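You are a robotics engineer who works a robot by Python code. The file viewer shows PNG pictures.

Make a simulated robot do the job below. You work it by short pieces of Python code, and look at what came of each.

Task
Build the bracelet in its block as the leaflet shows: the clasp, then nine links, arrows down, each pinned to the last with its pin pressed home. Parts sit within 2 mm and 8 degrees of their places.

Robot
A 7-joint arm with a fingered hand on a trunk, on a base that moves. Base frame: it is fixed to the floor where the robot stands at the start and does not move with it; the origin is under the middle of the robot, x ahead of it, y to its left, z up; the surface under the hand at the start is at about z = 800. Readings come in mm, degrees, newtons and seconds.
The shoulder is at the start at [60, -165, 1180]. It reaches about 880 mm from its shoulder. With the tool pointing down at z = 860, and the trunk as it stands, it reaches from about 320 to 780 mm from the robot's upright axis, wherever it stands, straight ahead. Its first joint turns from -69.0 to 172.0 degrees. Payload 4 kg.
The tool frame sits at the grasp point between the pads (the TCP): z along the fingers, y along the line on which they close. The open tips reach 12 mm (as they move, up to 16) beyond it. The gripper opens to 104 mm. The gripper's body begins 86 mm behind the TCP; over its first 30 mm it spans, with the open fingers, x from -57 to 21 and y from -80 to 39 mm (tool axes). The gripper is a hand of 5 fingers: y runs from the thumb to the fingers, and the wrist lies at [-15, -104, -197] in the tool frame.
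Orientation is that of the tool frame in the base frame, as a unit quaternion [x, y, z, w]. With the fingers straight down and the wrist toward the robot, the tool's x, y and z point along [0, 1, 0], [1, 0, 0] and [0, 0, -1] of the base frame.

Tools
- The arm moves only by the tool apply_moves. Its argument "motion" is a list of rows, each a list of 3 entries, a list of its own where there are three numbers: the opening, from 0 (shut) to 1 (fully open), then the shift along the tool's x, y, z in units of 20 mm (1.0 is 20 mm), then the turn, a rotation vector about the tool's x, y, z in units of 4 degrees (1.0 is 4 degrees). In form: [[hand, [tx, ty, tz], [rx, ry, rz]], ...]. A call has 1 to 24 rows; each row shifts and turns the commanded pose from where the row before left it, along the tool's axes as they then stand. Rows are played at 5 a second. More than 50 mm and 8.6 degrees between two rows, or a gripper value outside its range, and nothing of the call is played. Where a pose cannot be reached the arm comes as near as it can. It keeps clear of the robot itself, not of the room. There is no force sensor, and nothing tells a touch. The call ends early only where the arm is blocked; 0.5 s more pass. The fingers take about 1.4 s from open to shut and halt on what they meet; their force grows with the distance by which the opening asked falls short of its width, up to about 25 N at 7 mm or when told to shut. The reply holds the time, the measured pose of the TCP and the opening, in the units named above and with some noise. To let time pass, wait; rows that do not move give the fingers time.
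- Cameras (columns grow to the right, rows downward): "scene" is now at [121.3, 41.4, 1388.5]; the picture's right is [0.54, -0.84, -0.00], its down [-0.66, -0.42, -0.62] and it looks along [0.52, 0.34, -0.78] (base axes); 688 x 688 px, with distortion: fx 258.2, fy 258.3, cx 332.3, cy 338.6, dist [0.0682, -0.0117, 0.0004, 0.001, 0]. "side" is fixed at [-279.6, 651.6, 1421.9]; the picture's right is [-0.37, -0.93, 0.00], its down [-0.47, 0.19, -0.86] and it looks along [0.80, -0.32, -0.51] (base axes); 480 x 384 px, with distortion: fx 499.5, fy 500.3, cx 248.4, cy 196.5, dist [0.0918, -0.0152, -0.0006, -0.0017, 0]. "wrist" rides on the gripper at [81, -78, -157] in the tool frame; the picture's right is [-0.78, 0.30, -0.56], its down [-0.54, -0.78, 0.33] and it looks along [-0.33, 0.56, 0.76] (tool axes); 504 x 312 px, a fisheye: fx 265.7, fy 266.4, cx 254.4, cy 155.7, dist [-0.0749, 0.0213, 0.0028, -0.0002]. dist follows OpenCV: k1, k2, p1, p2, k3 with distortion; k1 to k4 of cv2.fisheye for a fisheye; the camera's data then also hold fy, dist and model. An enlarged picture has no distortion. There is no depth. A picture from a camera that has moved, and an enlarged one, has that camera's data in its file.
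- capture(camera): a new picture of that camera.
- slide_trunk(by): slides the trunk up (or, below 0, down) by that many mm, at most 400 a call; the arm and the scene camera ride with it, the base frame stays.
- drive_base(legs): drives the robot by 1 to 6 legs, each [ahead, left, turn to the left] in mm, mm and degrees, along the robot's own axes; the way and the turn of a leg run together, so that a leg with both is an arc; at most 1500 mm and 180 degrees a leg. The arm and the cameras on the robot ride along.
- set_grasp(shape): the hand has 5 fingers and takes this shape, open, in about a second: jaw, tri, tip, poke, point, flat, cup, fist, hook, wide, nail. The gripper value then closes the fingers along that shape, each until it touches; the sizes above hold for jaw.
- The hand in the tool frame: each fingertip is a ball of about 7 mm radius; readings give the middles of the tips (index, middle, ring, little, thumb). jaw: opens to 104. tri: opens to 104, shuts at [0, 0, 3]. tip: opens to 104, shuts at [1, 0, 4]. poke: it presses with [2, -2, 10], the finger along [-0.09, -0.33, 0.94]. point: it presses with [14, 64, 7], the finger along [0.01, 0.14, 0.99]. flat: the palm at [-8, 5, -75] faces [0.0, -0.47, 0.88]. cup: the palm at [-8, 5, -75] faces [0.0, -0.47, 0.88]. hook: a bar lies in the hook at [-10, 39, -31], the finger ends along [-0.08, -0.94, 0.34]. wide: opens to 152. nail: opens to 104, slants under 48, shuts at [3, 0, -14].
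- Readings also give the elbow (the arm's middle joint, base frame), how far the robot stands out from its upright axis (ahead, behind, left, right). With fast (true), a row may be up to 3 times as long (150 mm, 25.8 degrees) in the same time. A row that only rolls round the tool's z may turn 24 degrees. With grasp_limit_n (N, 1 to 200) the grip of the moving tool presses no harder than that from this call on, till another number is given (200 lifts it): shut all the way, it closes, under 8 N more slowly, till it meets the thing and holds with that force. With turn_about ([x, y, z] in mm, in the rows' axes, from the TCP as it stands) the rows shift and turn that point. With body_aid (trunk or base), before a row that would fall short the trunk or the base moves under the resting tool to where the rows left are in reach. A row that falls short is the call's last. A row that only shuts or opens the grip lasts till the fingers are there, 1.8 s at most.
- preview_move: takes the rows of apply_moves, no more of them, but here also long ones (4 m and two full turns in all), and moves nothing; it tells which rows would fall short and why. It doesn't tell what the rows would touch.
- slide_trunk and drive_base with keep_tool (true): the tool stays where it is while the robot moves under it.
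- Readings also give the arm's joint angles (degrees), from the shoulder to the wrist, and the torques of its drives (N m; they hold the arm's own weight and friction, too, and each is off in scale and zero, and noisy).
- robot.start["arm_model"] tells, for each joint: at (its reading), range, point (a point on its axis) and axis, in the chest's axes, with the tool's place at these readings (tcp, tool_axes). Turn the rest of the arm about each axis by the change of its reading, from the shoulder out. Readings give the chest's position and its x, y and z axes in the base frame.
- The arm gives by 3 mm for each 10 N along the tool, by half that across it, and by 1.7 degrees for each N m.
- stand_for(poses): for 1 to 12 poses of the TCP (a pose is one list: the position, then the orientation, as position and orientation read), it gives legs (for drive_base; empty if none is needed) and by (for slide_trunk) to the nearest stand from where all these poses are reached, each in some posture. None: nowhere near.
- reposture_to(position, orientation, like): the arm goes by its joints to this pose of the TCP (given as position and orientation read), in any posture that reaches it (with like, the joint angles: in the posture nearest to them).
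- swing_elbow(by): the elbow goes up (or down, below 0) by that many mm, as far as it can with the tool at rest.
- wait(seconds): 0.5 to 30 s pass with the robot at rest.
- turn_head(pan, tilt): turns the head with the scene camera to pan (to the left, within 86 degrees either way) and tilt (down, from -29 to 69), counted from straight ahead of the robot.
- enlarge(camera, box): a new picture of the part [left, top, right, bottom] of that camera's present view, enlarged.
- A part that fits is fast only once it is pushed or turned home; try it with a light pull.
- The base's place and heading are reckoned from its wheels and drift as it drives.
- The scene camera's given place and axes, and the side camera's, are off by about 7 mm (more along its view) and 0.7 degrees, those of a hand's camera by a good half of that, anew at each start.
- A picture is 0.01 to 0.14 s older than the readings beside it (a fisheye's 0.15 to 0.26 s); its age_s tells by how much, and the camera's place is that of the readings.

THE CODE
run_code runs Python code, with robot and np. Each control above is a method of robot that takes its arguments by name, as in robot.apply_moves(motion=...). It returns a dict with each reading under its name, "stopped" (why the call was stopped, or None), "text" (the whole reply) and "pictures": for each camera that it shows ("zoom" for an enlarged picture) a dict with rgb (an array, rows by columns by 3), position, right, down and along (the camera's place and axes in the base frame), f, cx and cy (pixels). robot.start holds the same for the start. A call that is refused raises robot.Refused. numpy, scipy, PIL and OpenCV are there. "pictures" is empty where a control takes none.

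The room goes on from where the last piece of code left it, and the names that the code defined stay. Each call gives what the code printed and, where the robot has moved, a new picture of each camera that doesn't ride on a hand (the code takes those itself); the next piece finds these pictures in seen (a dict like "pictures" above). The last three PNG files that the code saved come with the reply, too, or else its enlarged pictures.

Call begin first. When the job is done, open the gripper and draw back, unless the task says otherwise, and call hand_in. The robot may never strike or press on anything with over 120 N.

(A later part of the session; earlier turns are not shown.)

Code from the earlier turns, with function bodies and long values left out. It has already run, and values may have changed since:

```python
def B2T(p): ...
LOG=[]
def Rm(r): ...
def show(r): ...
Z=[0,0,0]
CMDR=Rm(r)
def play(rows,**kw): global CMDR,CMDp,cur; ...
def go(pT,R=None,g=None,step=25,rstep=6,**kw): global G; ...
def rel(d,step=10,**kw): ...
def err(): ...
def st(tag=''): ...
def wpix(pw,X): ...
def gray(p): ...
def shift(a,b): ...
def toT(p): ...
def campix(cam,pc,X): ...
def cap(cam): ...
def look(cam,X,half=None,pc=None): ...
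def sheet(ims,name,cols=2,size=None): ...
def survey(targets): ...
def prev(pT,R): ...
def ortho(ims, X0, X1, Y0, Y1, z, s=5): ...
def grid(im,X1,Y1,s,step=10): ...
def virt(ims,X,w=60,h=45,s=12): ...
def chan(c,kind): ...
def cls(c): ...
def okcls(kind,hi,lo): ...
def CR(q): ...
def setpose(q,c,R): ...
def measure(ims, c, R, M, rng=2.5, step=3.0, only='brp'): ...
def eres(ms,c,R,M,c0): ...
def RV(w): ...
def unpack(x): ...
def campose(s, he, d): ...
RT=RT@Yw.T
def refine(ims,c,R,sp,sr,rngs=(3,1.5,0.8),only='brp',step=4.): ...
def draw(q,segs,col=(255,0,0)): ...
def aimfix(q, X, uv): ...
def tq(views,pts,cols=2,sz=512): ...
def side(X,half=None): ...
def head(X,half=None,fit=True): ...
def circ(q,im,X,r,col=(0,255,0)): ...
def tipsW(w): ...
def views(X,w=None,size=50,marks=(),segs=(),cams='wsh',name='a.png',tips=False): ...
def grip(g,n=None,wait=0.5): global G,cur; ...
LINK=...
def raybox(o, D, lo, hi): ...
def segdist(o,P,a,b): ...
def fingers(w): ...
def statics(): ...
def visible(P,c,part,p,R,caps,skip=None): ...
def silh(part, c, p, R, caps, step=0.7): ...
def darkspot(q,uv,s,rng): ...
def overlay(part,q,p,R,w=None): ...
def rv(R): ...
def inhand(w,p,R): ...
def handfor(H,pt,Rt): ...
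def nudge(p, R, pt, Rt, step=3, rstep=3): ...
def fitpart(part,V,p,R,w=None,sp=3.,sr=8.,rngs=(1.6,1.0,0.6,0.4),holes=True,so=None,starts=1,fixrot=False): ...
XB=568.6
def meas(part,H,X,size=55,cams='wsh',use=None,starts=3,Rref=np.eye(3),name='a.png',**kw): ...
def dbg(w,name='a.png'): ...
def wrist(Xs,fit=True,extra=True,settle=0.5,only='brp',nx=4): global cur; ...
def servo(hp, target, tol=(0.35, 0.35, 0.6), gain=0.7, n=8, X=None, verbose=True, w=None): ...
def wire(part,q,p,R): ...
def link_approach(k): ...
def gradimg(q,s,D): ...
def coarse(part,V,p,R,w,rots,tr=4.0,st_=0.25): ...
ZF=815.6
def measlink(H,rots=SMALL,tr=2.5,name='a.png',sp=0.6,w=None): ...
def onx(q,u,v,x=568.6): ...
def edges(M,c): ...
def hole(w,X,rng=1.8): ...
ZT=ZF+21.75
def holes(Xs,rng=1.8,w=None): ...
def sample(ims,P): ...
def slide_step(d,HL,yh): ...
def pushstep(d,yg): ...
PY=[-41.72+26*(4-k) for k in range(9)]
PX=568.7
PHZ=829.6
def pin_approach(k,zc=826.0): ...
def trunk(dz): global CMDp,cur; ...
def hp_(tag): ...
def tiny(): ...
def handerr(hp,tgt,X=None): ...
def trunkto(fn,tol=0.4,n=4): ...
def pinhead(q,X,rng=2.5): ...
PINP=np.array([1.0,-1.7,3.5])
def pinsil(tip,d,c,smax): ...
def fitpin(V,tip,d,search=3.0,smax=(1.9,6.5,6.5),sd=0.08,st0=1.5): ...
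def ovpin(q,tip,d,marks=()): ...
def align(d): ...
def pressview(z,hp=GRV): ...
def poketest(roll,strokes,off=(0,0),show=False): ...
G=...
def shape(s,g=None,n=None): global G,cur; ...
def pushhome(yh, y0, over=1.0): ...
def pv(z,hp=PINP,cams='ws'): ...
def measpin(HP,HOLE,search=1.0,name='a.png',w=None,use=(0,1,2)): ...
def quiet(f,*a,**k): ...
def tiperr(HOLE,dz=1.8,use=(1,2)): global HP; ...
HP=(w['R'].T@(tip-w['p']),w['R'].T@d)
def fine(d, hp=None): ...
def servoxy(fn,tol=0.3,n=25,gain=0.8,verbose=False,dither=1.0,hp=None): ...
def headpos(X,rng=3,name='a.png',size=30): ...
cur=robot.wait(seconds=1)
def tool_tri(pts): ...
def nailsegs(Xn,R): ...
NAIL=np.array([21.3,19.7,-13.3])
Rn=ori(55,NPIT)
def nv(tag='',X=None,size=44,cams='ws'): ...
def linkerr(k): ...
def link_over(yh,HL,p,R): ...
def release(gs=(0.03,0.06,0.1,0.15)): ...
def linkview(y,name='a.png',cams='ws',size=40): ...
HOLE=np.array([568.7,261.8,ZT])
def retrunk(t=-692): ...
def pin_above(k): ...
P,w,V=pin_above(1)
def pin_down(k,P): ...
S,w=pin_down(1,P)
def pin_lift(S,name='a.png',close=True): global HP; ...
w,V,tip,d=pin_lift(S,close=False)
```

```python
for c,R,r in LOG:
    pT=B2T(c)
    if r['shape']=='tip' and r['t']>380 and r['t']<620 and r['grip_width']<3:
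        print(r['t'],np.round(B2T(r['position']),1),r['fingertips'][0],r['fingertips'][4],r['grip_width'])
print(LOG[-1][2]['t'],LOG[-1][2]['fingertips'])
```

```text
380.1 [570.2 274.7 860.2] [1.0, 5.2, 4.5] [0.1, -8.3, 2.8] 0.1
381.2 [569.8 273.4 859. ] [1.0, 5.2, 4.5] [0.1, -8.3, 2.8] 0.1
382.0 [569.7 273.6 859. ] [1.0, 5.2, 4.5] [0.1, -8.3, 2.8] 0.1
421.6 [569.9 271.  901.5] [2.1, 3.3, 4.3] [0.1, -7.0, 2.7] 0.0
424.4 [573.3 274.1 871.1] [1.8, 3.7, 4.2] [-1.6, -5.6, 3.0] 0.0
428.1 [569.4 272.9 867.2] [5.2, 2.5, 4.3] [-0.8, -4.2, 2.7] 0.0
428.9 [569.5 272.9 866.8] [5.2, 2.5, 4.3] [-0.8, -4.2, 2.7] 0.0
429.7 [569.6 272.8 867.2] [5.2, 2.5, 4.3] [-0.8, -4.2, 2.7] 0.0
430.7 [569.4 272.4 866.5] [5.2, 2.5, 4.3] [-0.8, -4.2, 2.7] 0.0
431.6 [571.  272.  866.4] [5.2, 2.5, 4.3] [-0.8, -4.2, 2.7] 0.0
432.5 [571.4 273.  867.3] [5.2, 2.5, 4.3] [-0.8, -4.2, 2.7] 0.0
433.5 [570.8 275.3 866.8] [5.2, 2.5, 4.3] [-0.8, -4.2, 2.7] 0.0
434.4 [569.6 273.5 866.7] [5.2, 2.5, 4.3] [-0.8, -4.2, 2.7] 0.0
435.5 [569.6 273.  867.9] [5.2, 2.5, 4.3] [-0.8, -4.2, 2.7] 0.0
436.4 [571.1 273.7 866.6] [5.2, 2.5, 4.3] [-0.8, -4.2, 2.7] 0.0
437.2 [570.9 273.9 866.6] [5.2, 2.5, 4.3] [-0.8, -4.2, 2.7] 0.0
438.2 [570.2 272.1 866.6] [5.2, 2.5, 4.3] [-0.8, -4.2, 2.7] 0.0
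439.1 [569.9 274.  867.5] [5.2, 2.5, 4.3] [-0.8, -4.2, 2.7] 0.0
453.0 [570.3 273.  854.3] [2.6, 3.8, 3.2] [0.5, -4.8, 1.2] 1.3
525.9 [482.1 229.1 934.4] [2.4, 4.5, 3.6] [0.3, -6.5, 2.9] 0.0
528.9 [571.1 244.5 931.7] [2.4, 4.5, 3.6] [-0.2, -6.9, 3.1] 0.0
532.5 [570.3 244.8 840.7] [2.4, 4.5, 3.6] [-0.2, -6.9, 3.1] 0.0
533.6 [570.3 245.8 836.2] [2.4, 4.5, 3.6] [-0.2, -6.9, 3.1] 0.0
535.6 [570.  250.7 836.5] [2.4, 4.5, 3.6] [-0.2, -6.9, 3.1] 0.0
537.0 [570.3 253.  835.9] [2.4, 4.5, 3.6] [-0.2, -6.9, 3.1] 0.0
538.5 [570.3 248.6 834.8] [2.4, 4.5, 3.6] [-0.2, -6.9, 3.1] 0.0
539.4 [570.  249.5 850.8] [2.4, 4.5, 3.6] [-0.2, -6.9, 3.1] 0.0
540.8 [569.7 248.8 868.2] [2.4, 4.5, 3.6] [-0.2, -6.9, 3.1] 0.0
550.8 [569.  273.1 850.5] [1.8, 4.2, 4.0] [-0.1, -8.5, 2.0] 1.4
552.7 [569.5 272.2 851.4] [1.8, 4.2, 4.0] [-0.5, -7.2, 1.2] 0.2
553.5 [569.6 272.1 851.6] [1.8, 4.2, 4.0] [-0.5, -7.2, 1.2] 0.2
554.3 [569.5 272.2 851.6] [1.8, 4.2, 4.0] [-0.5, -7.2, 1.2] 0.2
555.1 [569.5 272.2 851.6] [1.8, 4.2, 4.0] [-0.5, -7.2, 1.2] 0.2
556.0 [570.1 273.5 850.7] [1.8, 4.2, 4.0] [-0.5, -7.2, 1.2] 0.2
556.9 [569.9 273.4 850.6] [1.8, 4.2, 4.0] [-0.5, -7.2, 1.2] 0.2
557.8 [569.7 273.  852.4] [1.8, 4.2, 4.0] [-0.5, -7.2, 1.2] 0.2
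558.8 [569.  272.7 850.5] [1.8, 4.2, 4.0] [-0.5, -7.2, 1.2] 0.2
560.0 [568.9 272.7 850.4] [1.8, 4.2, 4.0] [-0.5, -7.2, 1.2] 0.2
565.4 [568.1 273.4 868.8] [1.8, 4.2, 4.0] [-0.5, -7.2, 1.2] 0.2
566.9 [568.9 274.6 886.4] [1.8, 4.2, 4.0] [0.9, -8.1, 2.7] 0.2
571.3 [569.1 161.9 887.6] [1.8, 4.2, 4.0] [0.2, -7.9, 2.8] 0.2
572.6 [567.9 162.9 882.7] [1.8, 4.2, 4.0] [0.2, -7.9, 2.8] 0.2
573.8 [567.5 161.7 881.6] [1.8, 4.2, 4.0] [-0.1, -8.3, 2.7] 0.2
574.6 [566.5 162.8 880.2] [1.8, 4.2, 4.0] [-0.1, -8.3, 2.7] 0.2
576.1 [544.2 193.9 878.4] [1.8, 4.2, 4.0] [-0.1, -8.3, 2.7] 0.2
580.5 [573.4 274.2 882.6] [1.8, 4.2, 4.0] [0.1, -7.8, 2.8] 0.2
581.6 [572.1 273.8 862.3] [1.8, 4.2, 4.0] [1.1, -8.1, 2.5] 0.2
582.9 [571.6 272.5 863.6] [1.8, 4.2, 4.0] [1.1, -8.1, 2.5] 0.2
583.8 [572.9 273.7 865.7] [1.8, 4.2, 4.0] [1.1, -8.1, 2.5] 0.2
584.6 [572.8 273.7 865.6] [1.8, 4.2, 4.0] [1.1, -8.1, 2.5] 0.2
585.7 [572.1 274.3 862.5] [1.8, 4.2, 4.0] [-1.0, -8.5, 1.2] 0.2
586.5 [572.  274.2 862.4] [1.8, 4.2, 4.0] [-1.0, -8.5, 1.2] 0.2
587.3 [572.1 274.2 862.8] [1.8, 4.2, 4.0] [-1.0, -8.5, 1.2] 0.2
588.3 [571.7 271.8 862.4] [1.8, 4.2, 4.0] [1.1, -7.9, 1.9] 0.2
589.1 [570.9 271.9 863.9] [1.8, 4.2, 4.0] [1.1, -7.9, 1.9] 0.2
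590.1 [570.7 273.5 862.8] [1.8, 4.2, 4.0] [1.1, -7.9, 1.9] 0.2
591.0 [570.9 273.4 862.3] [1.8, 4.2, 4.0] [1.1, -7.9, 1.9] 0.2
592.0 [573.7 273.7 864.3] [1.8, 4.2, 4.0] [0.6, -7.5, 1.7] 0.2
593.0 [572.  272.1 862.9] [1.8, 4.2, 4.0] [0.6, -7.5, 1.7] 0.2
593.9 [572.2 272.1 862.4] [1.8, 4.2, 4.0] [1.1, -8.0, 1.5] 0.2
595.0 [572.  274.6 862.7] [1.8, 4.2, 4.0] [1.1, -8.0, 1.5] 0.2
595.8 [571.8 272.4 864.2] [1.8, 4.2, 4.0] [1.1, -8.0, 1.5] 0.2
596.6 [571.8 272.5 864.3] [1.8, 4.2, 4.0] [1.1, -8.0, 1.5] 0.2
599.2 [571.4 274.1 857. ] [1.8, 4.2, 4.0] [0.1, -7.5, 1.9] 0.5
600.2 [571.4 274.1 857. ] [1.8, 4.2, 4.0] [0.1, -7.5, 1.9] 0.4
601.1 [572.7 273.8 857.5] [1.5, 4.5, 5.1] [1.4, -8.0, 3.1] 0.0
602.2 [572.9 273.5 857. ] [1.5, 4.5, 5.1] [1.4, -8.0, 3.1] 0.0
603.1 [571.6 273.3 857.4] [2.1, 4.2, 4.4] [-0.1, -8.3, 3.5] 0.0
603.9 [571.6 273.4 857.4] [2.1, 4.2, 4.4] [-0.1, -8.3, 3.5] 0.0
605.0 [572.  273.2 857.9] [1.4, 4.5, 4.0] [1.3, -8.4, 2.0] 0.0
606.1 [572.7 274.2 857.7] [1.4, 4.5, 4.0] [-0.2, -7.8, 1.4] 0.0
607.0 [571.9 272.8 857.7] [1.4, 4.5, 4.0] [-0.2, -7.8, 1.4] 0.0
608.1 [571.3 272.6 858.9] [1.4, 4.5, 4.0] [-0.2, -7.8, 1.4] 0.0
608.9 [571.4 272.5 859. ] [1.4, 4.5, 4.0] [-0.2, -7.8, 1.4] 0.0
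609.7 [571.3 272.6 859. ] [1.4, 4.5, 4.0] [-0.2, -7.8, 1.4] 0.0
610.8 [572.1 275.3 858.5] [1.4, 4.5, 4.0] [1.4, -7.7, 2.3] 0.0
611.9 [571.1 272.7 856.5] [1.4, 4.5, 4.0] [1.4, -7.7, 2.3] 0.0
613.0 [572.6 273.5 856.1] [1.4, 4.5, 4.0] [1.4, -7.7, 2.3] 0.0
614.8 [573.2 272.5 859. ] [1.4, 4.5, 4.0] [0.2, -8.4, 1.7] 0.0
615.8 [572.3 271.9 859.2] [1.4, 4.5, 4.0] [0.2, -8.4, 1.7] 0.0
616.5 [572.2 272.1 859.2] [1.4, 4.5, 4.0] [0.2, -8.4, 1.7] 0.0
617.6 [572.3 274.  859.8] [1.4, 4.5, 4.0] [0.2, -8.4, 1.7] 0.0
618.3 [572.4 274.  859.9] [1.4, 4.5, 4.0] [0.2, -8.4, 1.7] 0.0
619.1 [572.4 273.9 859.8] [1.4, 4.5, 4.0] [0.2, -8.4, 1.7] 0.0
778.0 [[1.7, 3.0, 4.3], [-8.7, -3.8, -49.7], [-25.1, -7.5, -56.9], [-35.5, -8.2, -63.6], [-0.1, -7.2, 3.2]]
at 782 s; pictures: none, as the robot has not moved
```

```python
for c,R,r in LOG:
    pT=B2T(c)
    if r['shape']=='tip' and r['t']>255 and r['t']<400 and r['grip_width']<6:
        print(r['t'],np.round(B2T(r['position']),1),r['fingertips'][0],r['fingertips'][4],r['grip_width'])
import linecache
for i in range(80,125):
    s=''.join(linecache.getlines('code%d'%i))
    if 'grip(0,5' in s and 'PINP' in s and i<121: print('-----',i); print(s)
```

```text
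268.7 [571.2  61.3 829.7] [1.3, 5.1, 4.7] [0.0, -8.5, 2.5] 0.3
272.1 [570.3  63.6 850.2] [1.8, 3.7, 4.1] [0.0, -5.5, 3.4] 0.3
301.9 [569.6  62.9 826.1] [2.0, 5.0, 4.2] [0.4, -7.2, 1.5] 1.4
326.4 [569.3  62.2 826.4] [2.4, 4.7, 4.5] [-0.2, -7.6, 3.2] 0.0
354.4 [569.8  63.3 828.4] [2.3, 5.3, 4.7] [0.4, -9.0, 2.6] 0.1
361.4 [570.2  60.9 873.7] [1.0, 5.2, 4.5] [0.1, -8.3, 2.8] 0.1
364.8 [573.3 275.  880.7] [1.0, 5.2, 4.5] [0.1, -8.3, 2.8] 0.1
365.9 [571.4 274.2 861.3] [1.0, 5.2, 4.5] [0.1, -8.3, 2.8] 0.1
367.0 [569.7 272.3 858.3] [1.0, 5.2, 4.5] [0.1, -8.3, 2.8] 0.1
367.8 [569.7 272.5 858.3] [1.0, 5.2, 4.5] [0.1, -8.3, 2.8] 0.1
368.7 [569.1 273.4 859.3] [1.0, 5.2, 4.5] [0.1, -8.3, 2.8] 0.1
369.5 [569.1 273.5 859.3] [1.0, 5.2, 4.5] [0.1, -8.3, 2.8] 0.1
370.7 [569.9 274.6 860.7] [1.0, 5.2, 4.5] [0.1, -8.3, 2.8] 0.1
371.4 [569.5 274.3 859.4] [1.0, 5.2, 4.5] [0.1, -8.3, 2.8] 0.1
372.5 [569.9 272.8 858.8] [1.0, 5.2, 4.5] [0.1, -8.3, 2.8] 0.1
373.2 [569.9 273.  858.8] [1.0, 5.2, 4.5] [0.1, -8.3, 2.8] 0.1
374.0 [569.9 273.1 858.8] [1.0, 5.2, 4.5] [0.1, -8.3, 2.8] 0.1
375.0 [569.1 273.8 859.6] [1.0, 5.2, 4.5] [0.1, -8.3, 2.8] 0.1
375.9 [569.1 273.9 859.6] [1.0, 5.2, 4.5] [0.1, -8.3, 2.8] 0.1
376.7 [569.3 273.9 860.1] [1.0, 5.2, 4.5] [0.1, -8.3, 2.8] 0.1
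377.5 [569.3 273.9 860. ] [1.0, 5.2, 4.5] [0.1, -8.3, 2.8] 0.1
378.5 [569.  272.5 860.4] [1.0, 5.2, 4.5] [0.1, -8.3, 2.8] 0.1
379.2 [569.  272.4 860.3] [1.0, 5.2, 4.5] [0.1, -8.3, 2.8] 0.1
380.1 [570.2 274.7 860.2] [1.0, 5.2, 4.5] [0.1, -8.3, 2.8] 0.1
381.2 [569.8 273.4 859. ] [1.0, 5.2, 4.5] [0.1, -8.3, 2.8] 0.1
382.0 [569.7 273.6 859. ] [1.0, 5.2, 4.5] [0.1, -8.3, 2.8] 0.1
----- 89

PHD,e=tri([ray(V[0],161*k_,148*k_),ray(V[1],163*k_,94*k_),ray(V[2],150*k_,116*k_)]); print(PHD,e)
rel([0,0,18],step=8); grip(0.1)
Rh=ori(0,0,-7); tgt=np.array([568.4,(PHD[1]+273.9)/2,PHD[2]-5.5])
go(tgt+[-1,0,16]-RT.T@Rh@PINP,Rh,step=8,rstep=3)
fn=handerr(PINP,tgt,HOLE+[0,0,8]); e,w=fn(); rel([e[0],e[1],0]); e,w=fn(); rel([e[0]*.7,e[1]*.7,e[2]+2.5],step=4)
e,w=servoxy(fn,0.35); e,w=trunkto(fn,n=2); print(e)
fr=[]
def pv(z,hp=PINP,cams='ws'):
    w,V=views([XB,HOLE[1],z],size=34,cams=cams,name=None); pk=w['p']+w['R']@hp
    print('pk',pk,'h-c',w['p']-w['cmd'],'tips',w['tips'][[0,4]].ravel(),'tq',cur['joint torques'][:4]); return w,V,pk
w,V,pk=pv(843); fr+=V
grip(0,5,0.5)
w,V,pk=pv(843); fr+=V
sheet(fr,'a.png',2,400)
at 782 s; pictures: none, as the robot has not moved
```

```python
grip(0.1); 
P,w,V=headpos([PX,PY[1],PHZ],rng=2.5,name=None,size=30)
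piv=np.array([PX,PY[1],812.3]); S=piv+(P-piv)*(824.4-812.3)/(P[2]-812.3); print(S)
e,w=servoxy(handerr(PINP,S+[0,0,14],S),0.7,8,hp=PINP)
trunk(824.6-(w['p']+w['R']@PINP)[2])
fn=handerr(PINP,S,S); e,w=servoxy(fn,0.4,14,hp=PINP); print(e)
w,V1=views(S,w=w,size=26,cams='wsh',name=None)
grip(0,2,0); print(cur['t'],cur['fingertips'][0],cur['fingertips'][4])
w,V2=views(S,size=26,cams='wsh',name=None); print(cur['t'],w['tips'][[0,4]],w['p']+w['R']@PINP)
sheet(V1+V2,'a.png',3,420)
```

```text
head [569.56  36.42 829.49] [0.03 0.09 0.1 ] [0.51, 0.69, 0.81]
[569.3   36.38 824.4 ]
  servoxy 3 [-0.5, -0.44]
  servoxy 6 [0.21, -0.07]
[ 0.21 -0.07 -0.38]
796.3 [1.7, 6.5, 3.9] [0.3, -8.4, 2.7]
796.8 [[ 1.7  6.5  3.9]
 [ 0.3 -8.4  2.7]] [569.09  36.58 823.9 ]
at 797 s; pictures: scene, side, a.png
```

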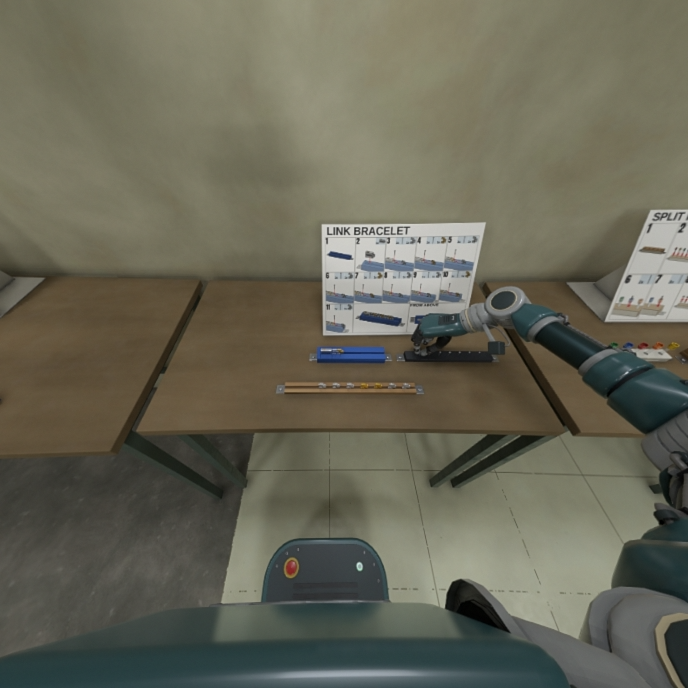

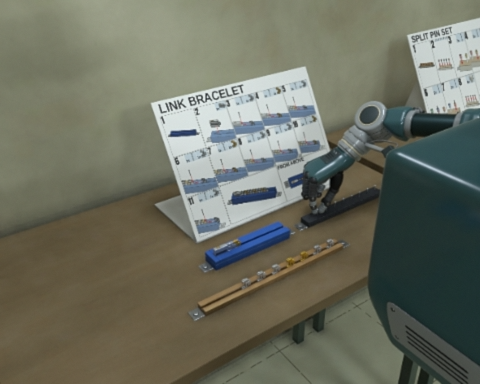

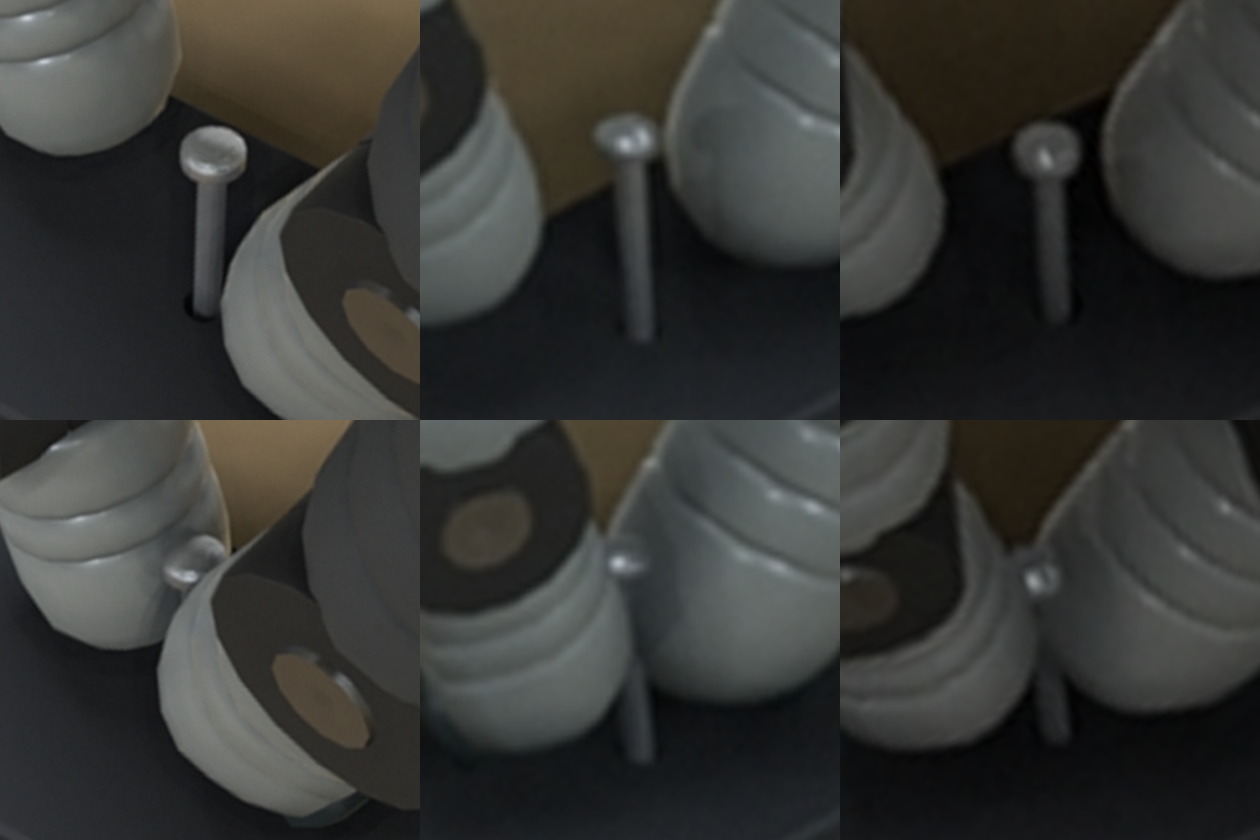

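```python
w,V,tip,d=pin_lift(S,close=False)
```

```text
pred [569.3   36.69 824.75] tip [568.6   38.41 824.69] [0.3  0.34] [11.9, 26.3, 30.3] HP (array([ 1.84, -2.28, 18.52]), array([ 0.  ,  0.13, -0.99])) [ 1.7  6.5  3.9  0.5 -8.5  1.4]
at 800 s; pictures: scene, side, a.png
```

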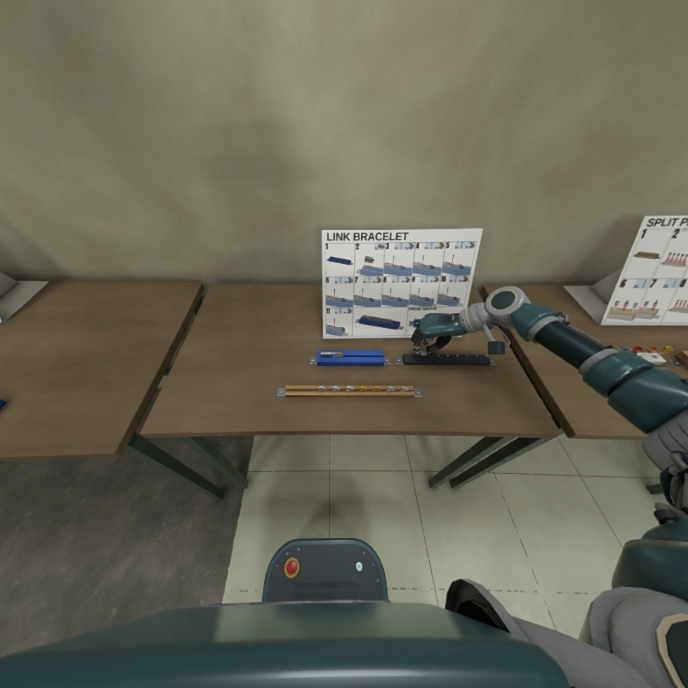

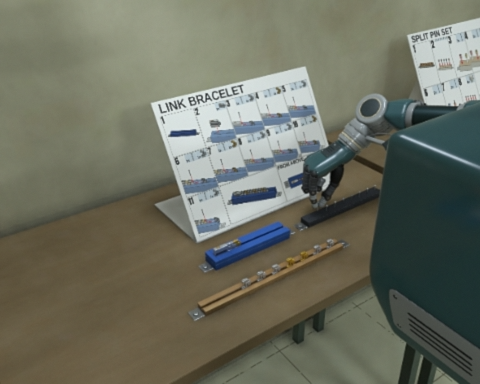

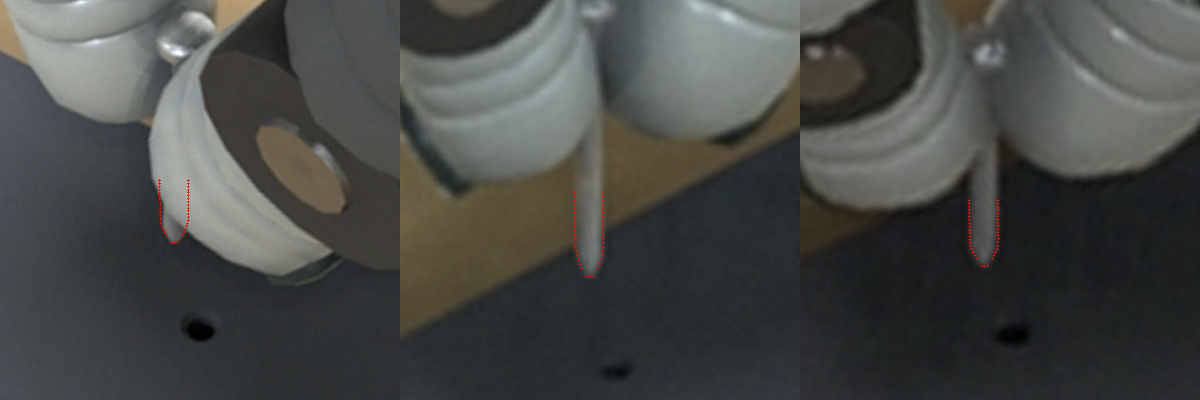

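```python
def pin_carry(HOLE,w,d):
    global HP
    rel([0,0,30],step=10)
    dR=align(d) if np.degrees(np.hypot(d[0],d[1]))>1.0 else np.eye(3)
    Rh=dR@RT.T@CMDR
    go(HOLE+[0,0,16]-Rh@HP[0],RT@Rh,step=25); go(HOLE+[0,0,1.5]-Rh@HP[0],step=6)
    w,V,tip,d,h=measpin(HP,HOLE,search=2.0); HP=(w['R'].T@(tip-w['p']),w['R'].T@d); print(HP,w['tips'][[0,4]].ravel())
    return w,V,tip,d,h
w,V,tip,d,h=pin_carry(HOLE,w,d)
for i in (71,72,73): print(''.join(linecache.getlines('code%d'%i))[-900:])
```

```text
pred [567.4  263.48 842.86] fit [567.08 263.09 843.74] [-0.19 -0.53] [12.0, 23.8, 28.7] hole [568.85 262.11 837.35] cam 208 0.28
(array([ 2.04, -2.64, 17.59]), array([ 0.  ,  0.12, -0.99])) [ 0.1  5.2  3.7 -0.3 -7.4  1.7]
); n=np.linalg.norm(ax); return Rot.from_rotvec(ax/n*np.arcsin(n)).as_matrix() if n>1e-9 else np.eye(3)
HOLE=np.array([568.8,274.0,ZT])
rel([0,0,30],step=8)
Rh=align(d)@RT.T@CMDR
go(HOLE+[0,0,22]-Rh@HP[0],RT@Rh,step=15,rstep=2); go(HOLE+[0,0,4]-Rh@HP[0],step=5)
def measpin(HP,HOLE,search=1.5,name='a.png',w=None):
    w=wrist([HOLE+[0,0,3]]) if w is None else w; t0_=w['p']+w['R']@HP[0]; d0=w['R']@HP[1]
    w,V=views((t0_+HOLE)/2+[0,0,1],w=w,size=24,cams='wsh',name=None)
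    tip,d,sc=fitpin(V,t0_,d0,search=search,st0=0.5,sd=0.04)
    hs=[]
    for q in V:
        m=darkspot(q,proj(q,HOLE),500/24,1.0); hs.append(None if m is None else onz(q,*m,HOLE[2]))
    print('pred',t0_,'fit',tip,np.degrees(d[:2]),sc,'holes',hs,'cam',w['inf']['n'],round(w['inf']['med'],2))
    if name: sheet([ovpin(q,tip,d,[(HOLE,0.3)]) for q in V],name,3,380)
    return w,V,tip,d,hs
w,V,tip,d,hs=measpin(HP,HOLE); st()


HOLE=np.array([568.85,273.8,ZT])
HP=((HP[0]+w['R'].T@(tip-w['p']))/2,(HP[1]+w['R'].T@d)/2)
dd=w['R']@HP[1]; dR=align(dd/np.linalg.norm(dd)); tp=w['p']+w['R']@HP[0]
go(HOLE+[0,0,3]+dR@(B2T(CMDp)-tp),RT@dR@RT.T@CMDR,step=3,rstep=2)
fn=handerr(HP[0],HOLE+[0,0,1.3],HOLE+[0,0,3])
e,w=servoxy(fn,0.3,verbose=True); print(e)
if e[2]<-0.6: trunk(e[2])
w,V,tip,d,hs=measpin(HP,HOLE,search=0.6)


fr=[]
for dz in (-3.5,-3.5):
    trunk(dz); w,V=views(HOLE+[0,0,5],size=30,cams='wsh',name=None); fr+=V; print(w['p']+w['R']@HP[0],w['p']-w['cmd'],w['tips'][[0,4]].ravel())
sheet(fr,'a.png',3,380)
at 804 s; pictures: scene, side, a.png
```

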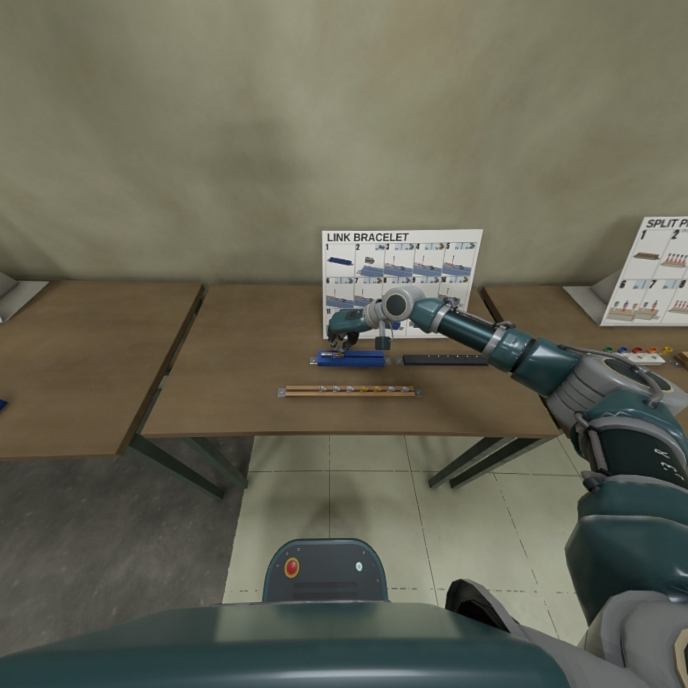

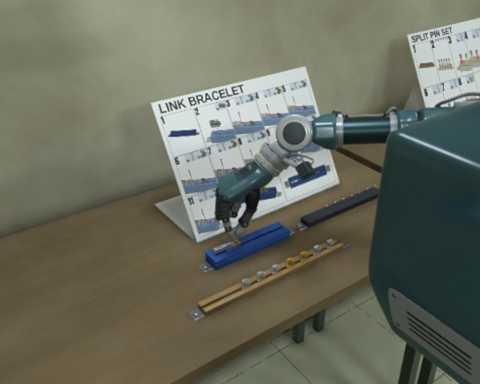

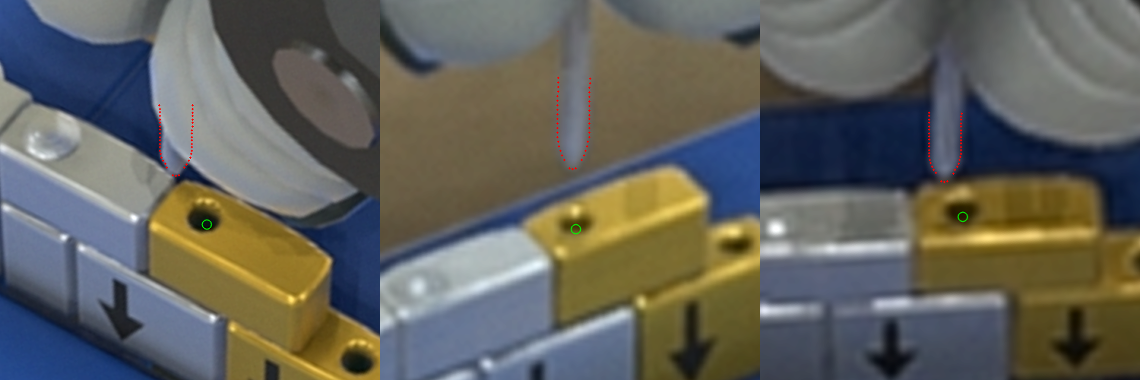

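```python
HOLE=np.array([568.85,262.0,ZT])
def pin_aim(HOLE,tip,use=(0,1,2)):
    e=HOLE+[0,0,2.6]-tip; rel([e[0],e[1],e[2]],step=3)
    e,(w,V,tip,d,h)=servoxy(tiperr(HOLE,2.0,use),0.35,14,hp=HP[0])
    print('tip',tip,np.degrees(d[:2]),'hole',h,'HP',HP[0],w['tips'][[0,4]].ravel())
    sheet([ovpin(q,tip,d,[(HOLE,0.3)]) for q in V],'a.png',3,380)
    return w,V,tip,d,h
w,V,tip,d,h=pin_aim(HOLE,tip)
```

```text
servoxy 11 [-0.33, -0.13]
tip [569.18 262.13 839.16] [ 5.08 -2.53] hole [568.81 262.04 837.35] HP [ 2.79 -2.18 18.01] [ 1.2  7.2  4.1  0.7 -7.5  2.8]
at 815 s; pictures: scene, side, a.png
```

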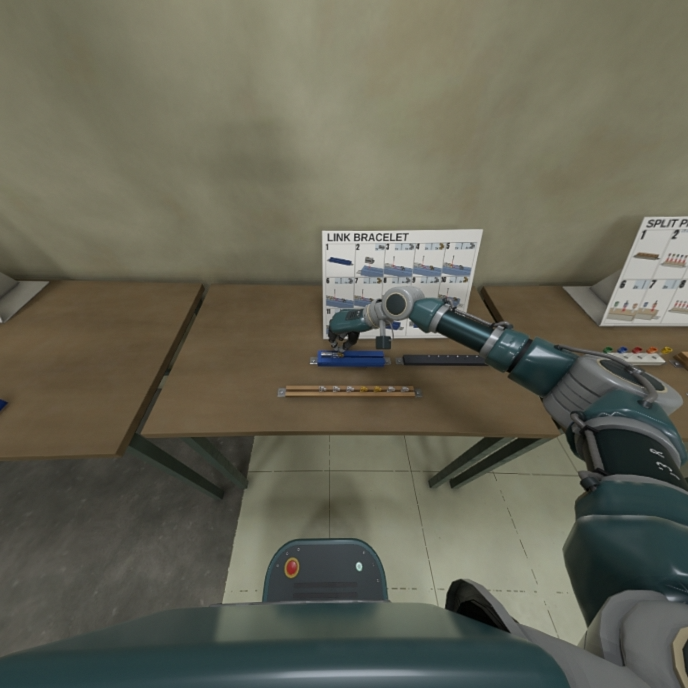

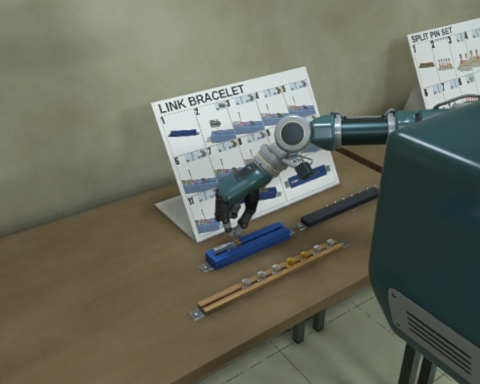

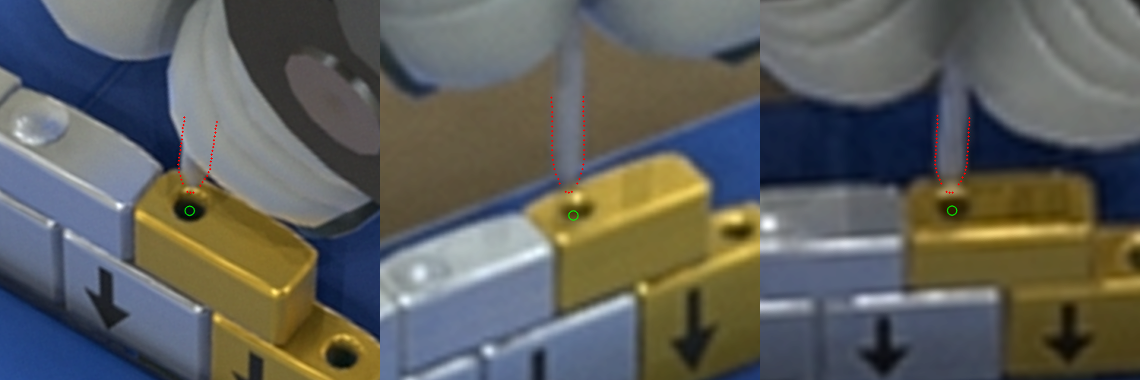

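```python
def pin_enter(HOLE,tip,zs=(835.3,831.8)):
    fr=[]; z=tip[2]
    for zt in zs:
        trunk(zt-z); w,V=views(HOLE+[0,0,5],size=30,cams='wsh',name=None); fr+=V; t=w['p']+w['R']@HP[0]; z=t[2]; print(t,w['p']-w['cmd'],w['tips'][[0,4]].ravel())
    sheet(fr,'a.png',3,380); return w,t
w,t=pin_enter(HOLE,tip)
```

```text
[568.75 262.13 835.58] [-1.88  0.69  3.83] [ 1.2  7.2  4.1  0.7 -7.5  2.8]
[568.83 261.95 831.78] [-1.79  0.51  3.81] [ 1.7  5.7  4.4  1.9 -7.4  3.5]
at 818 s; pictures: scene, side, a.png
```

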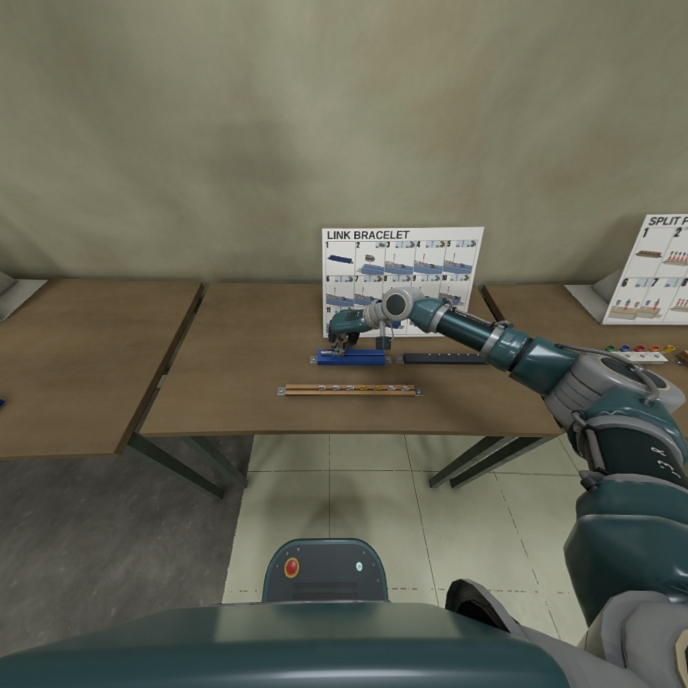

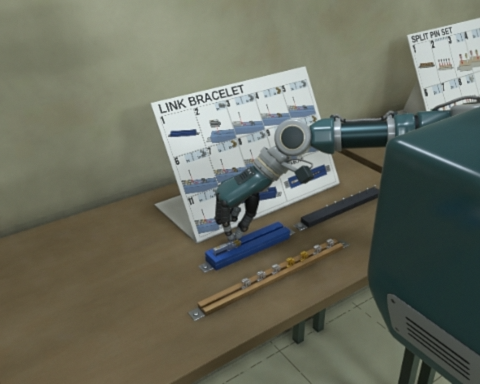

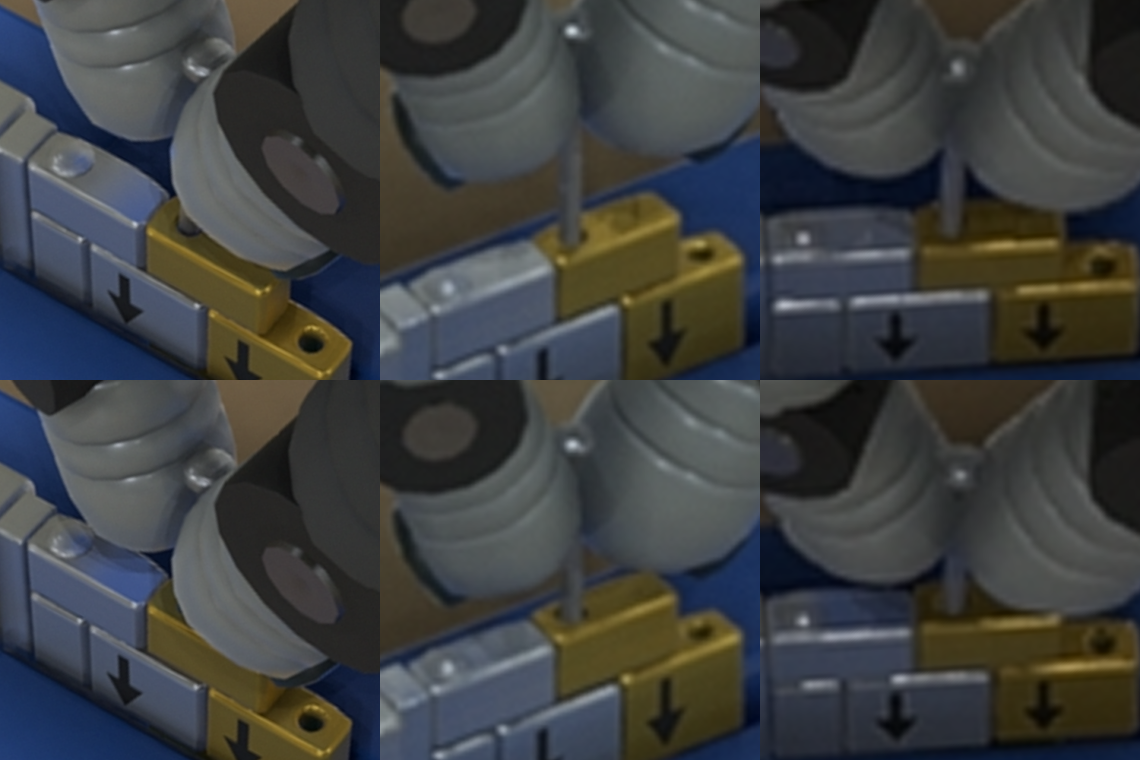

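```python
def pin_release(HOLE,dz=-1):
    if dz: trunk(dz)
    play([[0.03,Z,Z],[0.06,Z,Z],[0.1,Z,Z]]); grip(0.1); trunk(18)
    return headpos(HOLE+[0,0,14.8],rng=3,size=34)
P,w,V=pin_release(HOLE)
```

```text
head [569.53 261.21 853.5 ] [0.1  0.15 0.05] [0.49, 0.5, 0.75]
at 822 s; pictures: scene, side, a.png
```

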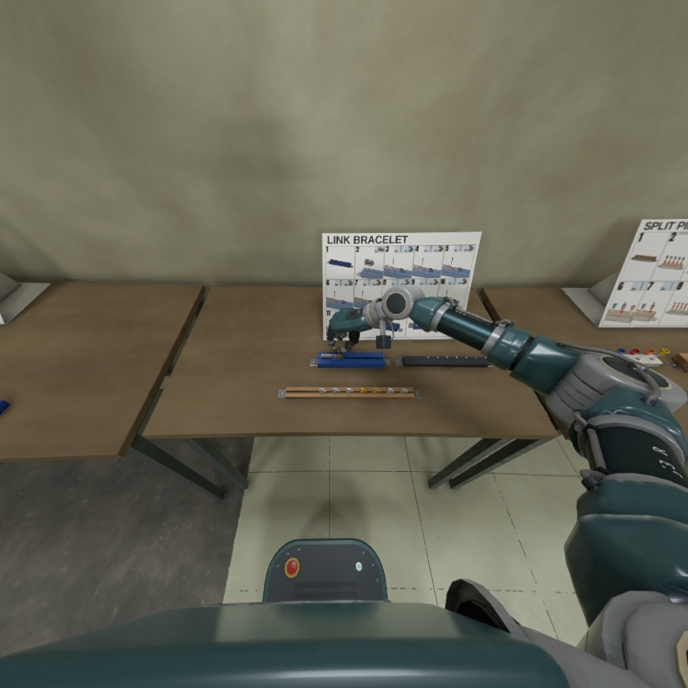

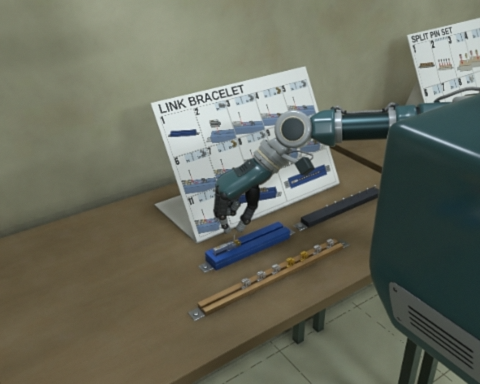

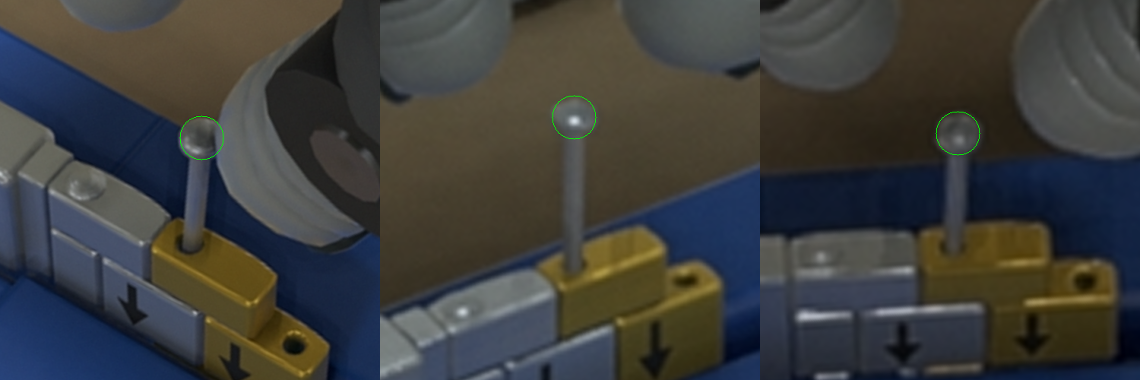

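```python
def fist_over(P):
    global G
    rel([0,0,32],step=10); retrunk(-700); shape('fist')
    hp=P+[0,0,30]-RT.T@Rn@NAIL
    go(hp,Rn,step=10,rstep=4); go(hp+[0,0,-18],step=6)
fist_over(P)
w,V=views([XB,262,833],size=40,cams='wsh',name=None)
res=[]
for y in (273.3,261.9):
    p,R,inf=fitpart(LINK,V,[568.6,y,ZF],np.eye(3),None,sp=1,sr=4,starts=3,rngs=(1.0,0.6,0.4)); print(p,rv(R),inf['inl'],inf['n']); res.append((p,R))
sheet(V+[overlay(LINK,q,*res[1],None) for q in V],'a.png',3,480); print(cur['fingertips'][4])
```

```text
[565.55 273.83 816.47] [0.5  8.46 5.35] 115 [72, 43, 62]
[567.91 261.75 816.2 ] [-0.73  1.74  0.61] 159 [81, 60, 78]
[19.9, 17.5, -19.9]
at 828 s; pictures: scene, side, a.png
```

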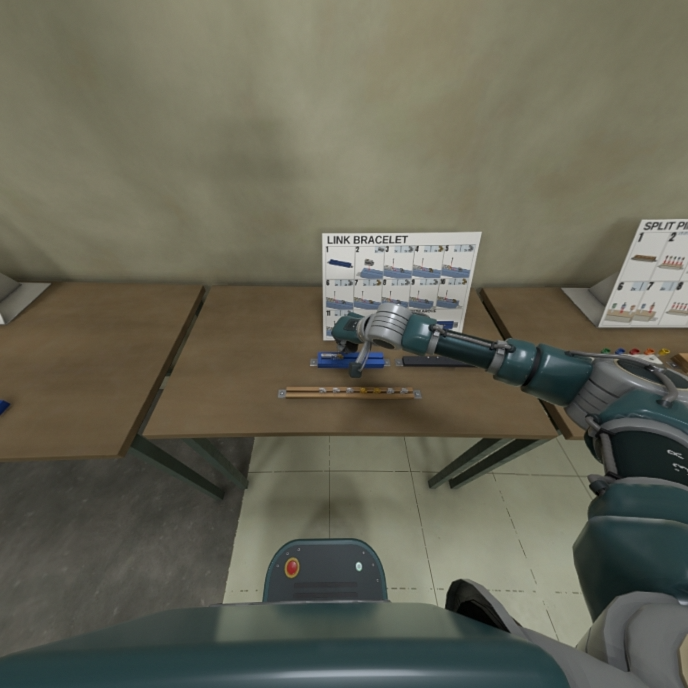

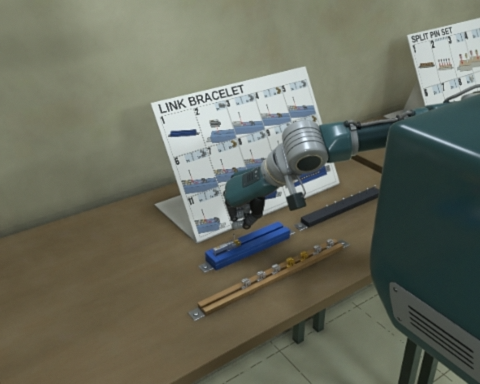

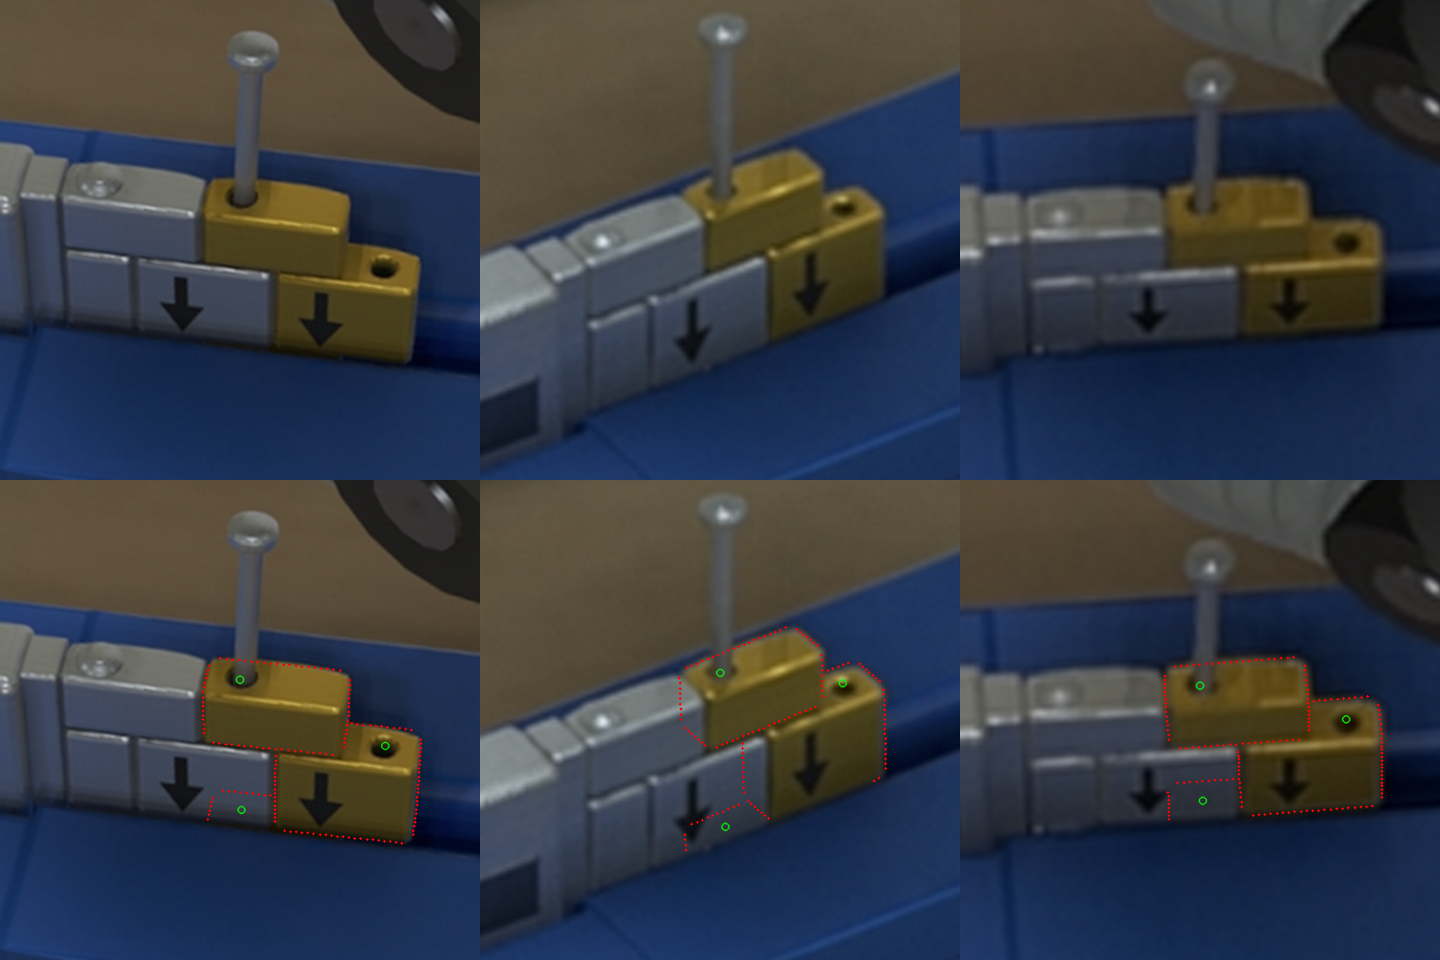

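```python
def press1(HOLE,P):
    P,w,V=headpos(P,rng=1.5,name=None)
    Xn=w['p']+w['R']@NAIL; rel([P[0]-Xn[0],P[1]-Xn[1],P[2]+6-Xn[2]],step=3)
    e,w=servoxy(handerr(NAIL,P+[-0.3,-0.5,5],P+[0,0,-5]),0.55,10,hp=NAIL); Xn=w['p']+w['R']@NAIL
    trunk(P[2]-0.8-Xn[2]); w,V0,Xn=nv('touch')
    sh=HOLE[:2]-P[:2]+[-0.9,-1.3]; print('shift',sh)
    rel([sh[0],sh[1],0],step=1); w,V1,Xn=nv('shift')
    trunk(-5); w,V2,Xn=nv('5')
    sheet([V0[0],V1[0],V2[0],V0[1],V1[1],V2[1]],'a.png',3,400); return Xn
Xn=press1(HOLE,P)
```

```text
head [569.51 261.18 853.61] [0.03 0.11 0.09] [0.44, 0.39, 0.51]
  servoxy 1 [-0.29, -0.33]
touch nail [569.51 261.1  853.56] h-c [-1.42 -0.24  3.95] thumb [ 19.9  17.5 -19.9] tq [13.19, 2.65, 7.23, 2.27]
shift [-1.56 -0.48]
shift nail [568.34 261.28 853.37] h-c [-1.03  0.43  3.72] thumb [ 18.9  17.9 -18.2] tq [13.17, 3.26, 6.9, 2.19]
5 nail [568.23 261.37 849.01] h-c [-1.15  0.52  4.36] thumb [ 18.9  17.9 -19.8] tq [12.5, 2.63, 6.61, 2.04]
at 834 s; pictures: scene, side, a.png
```

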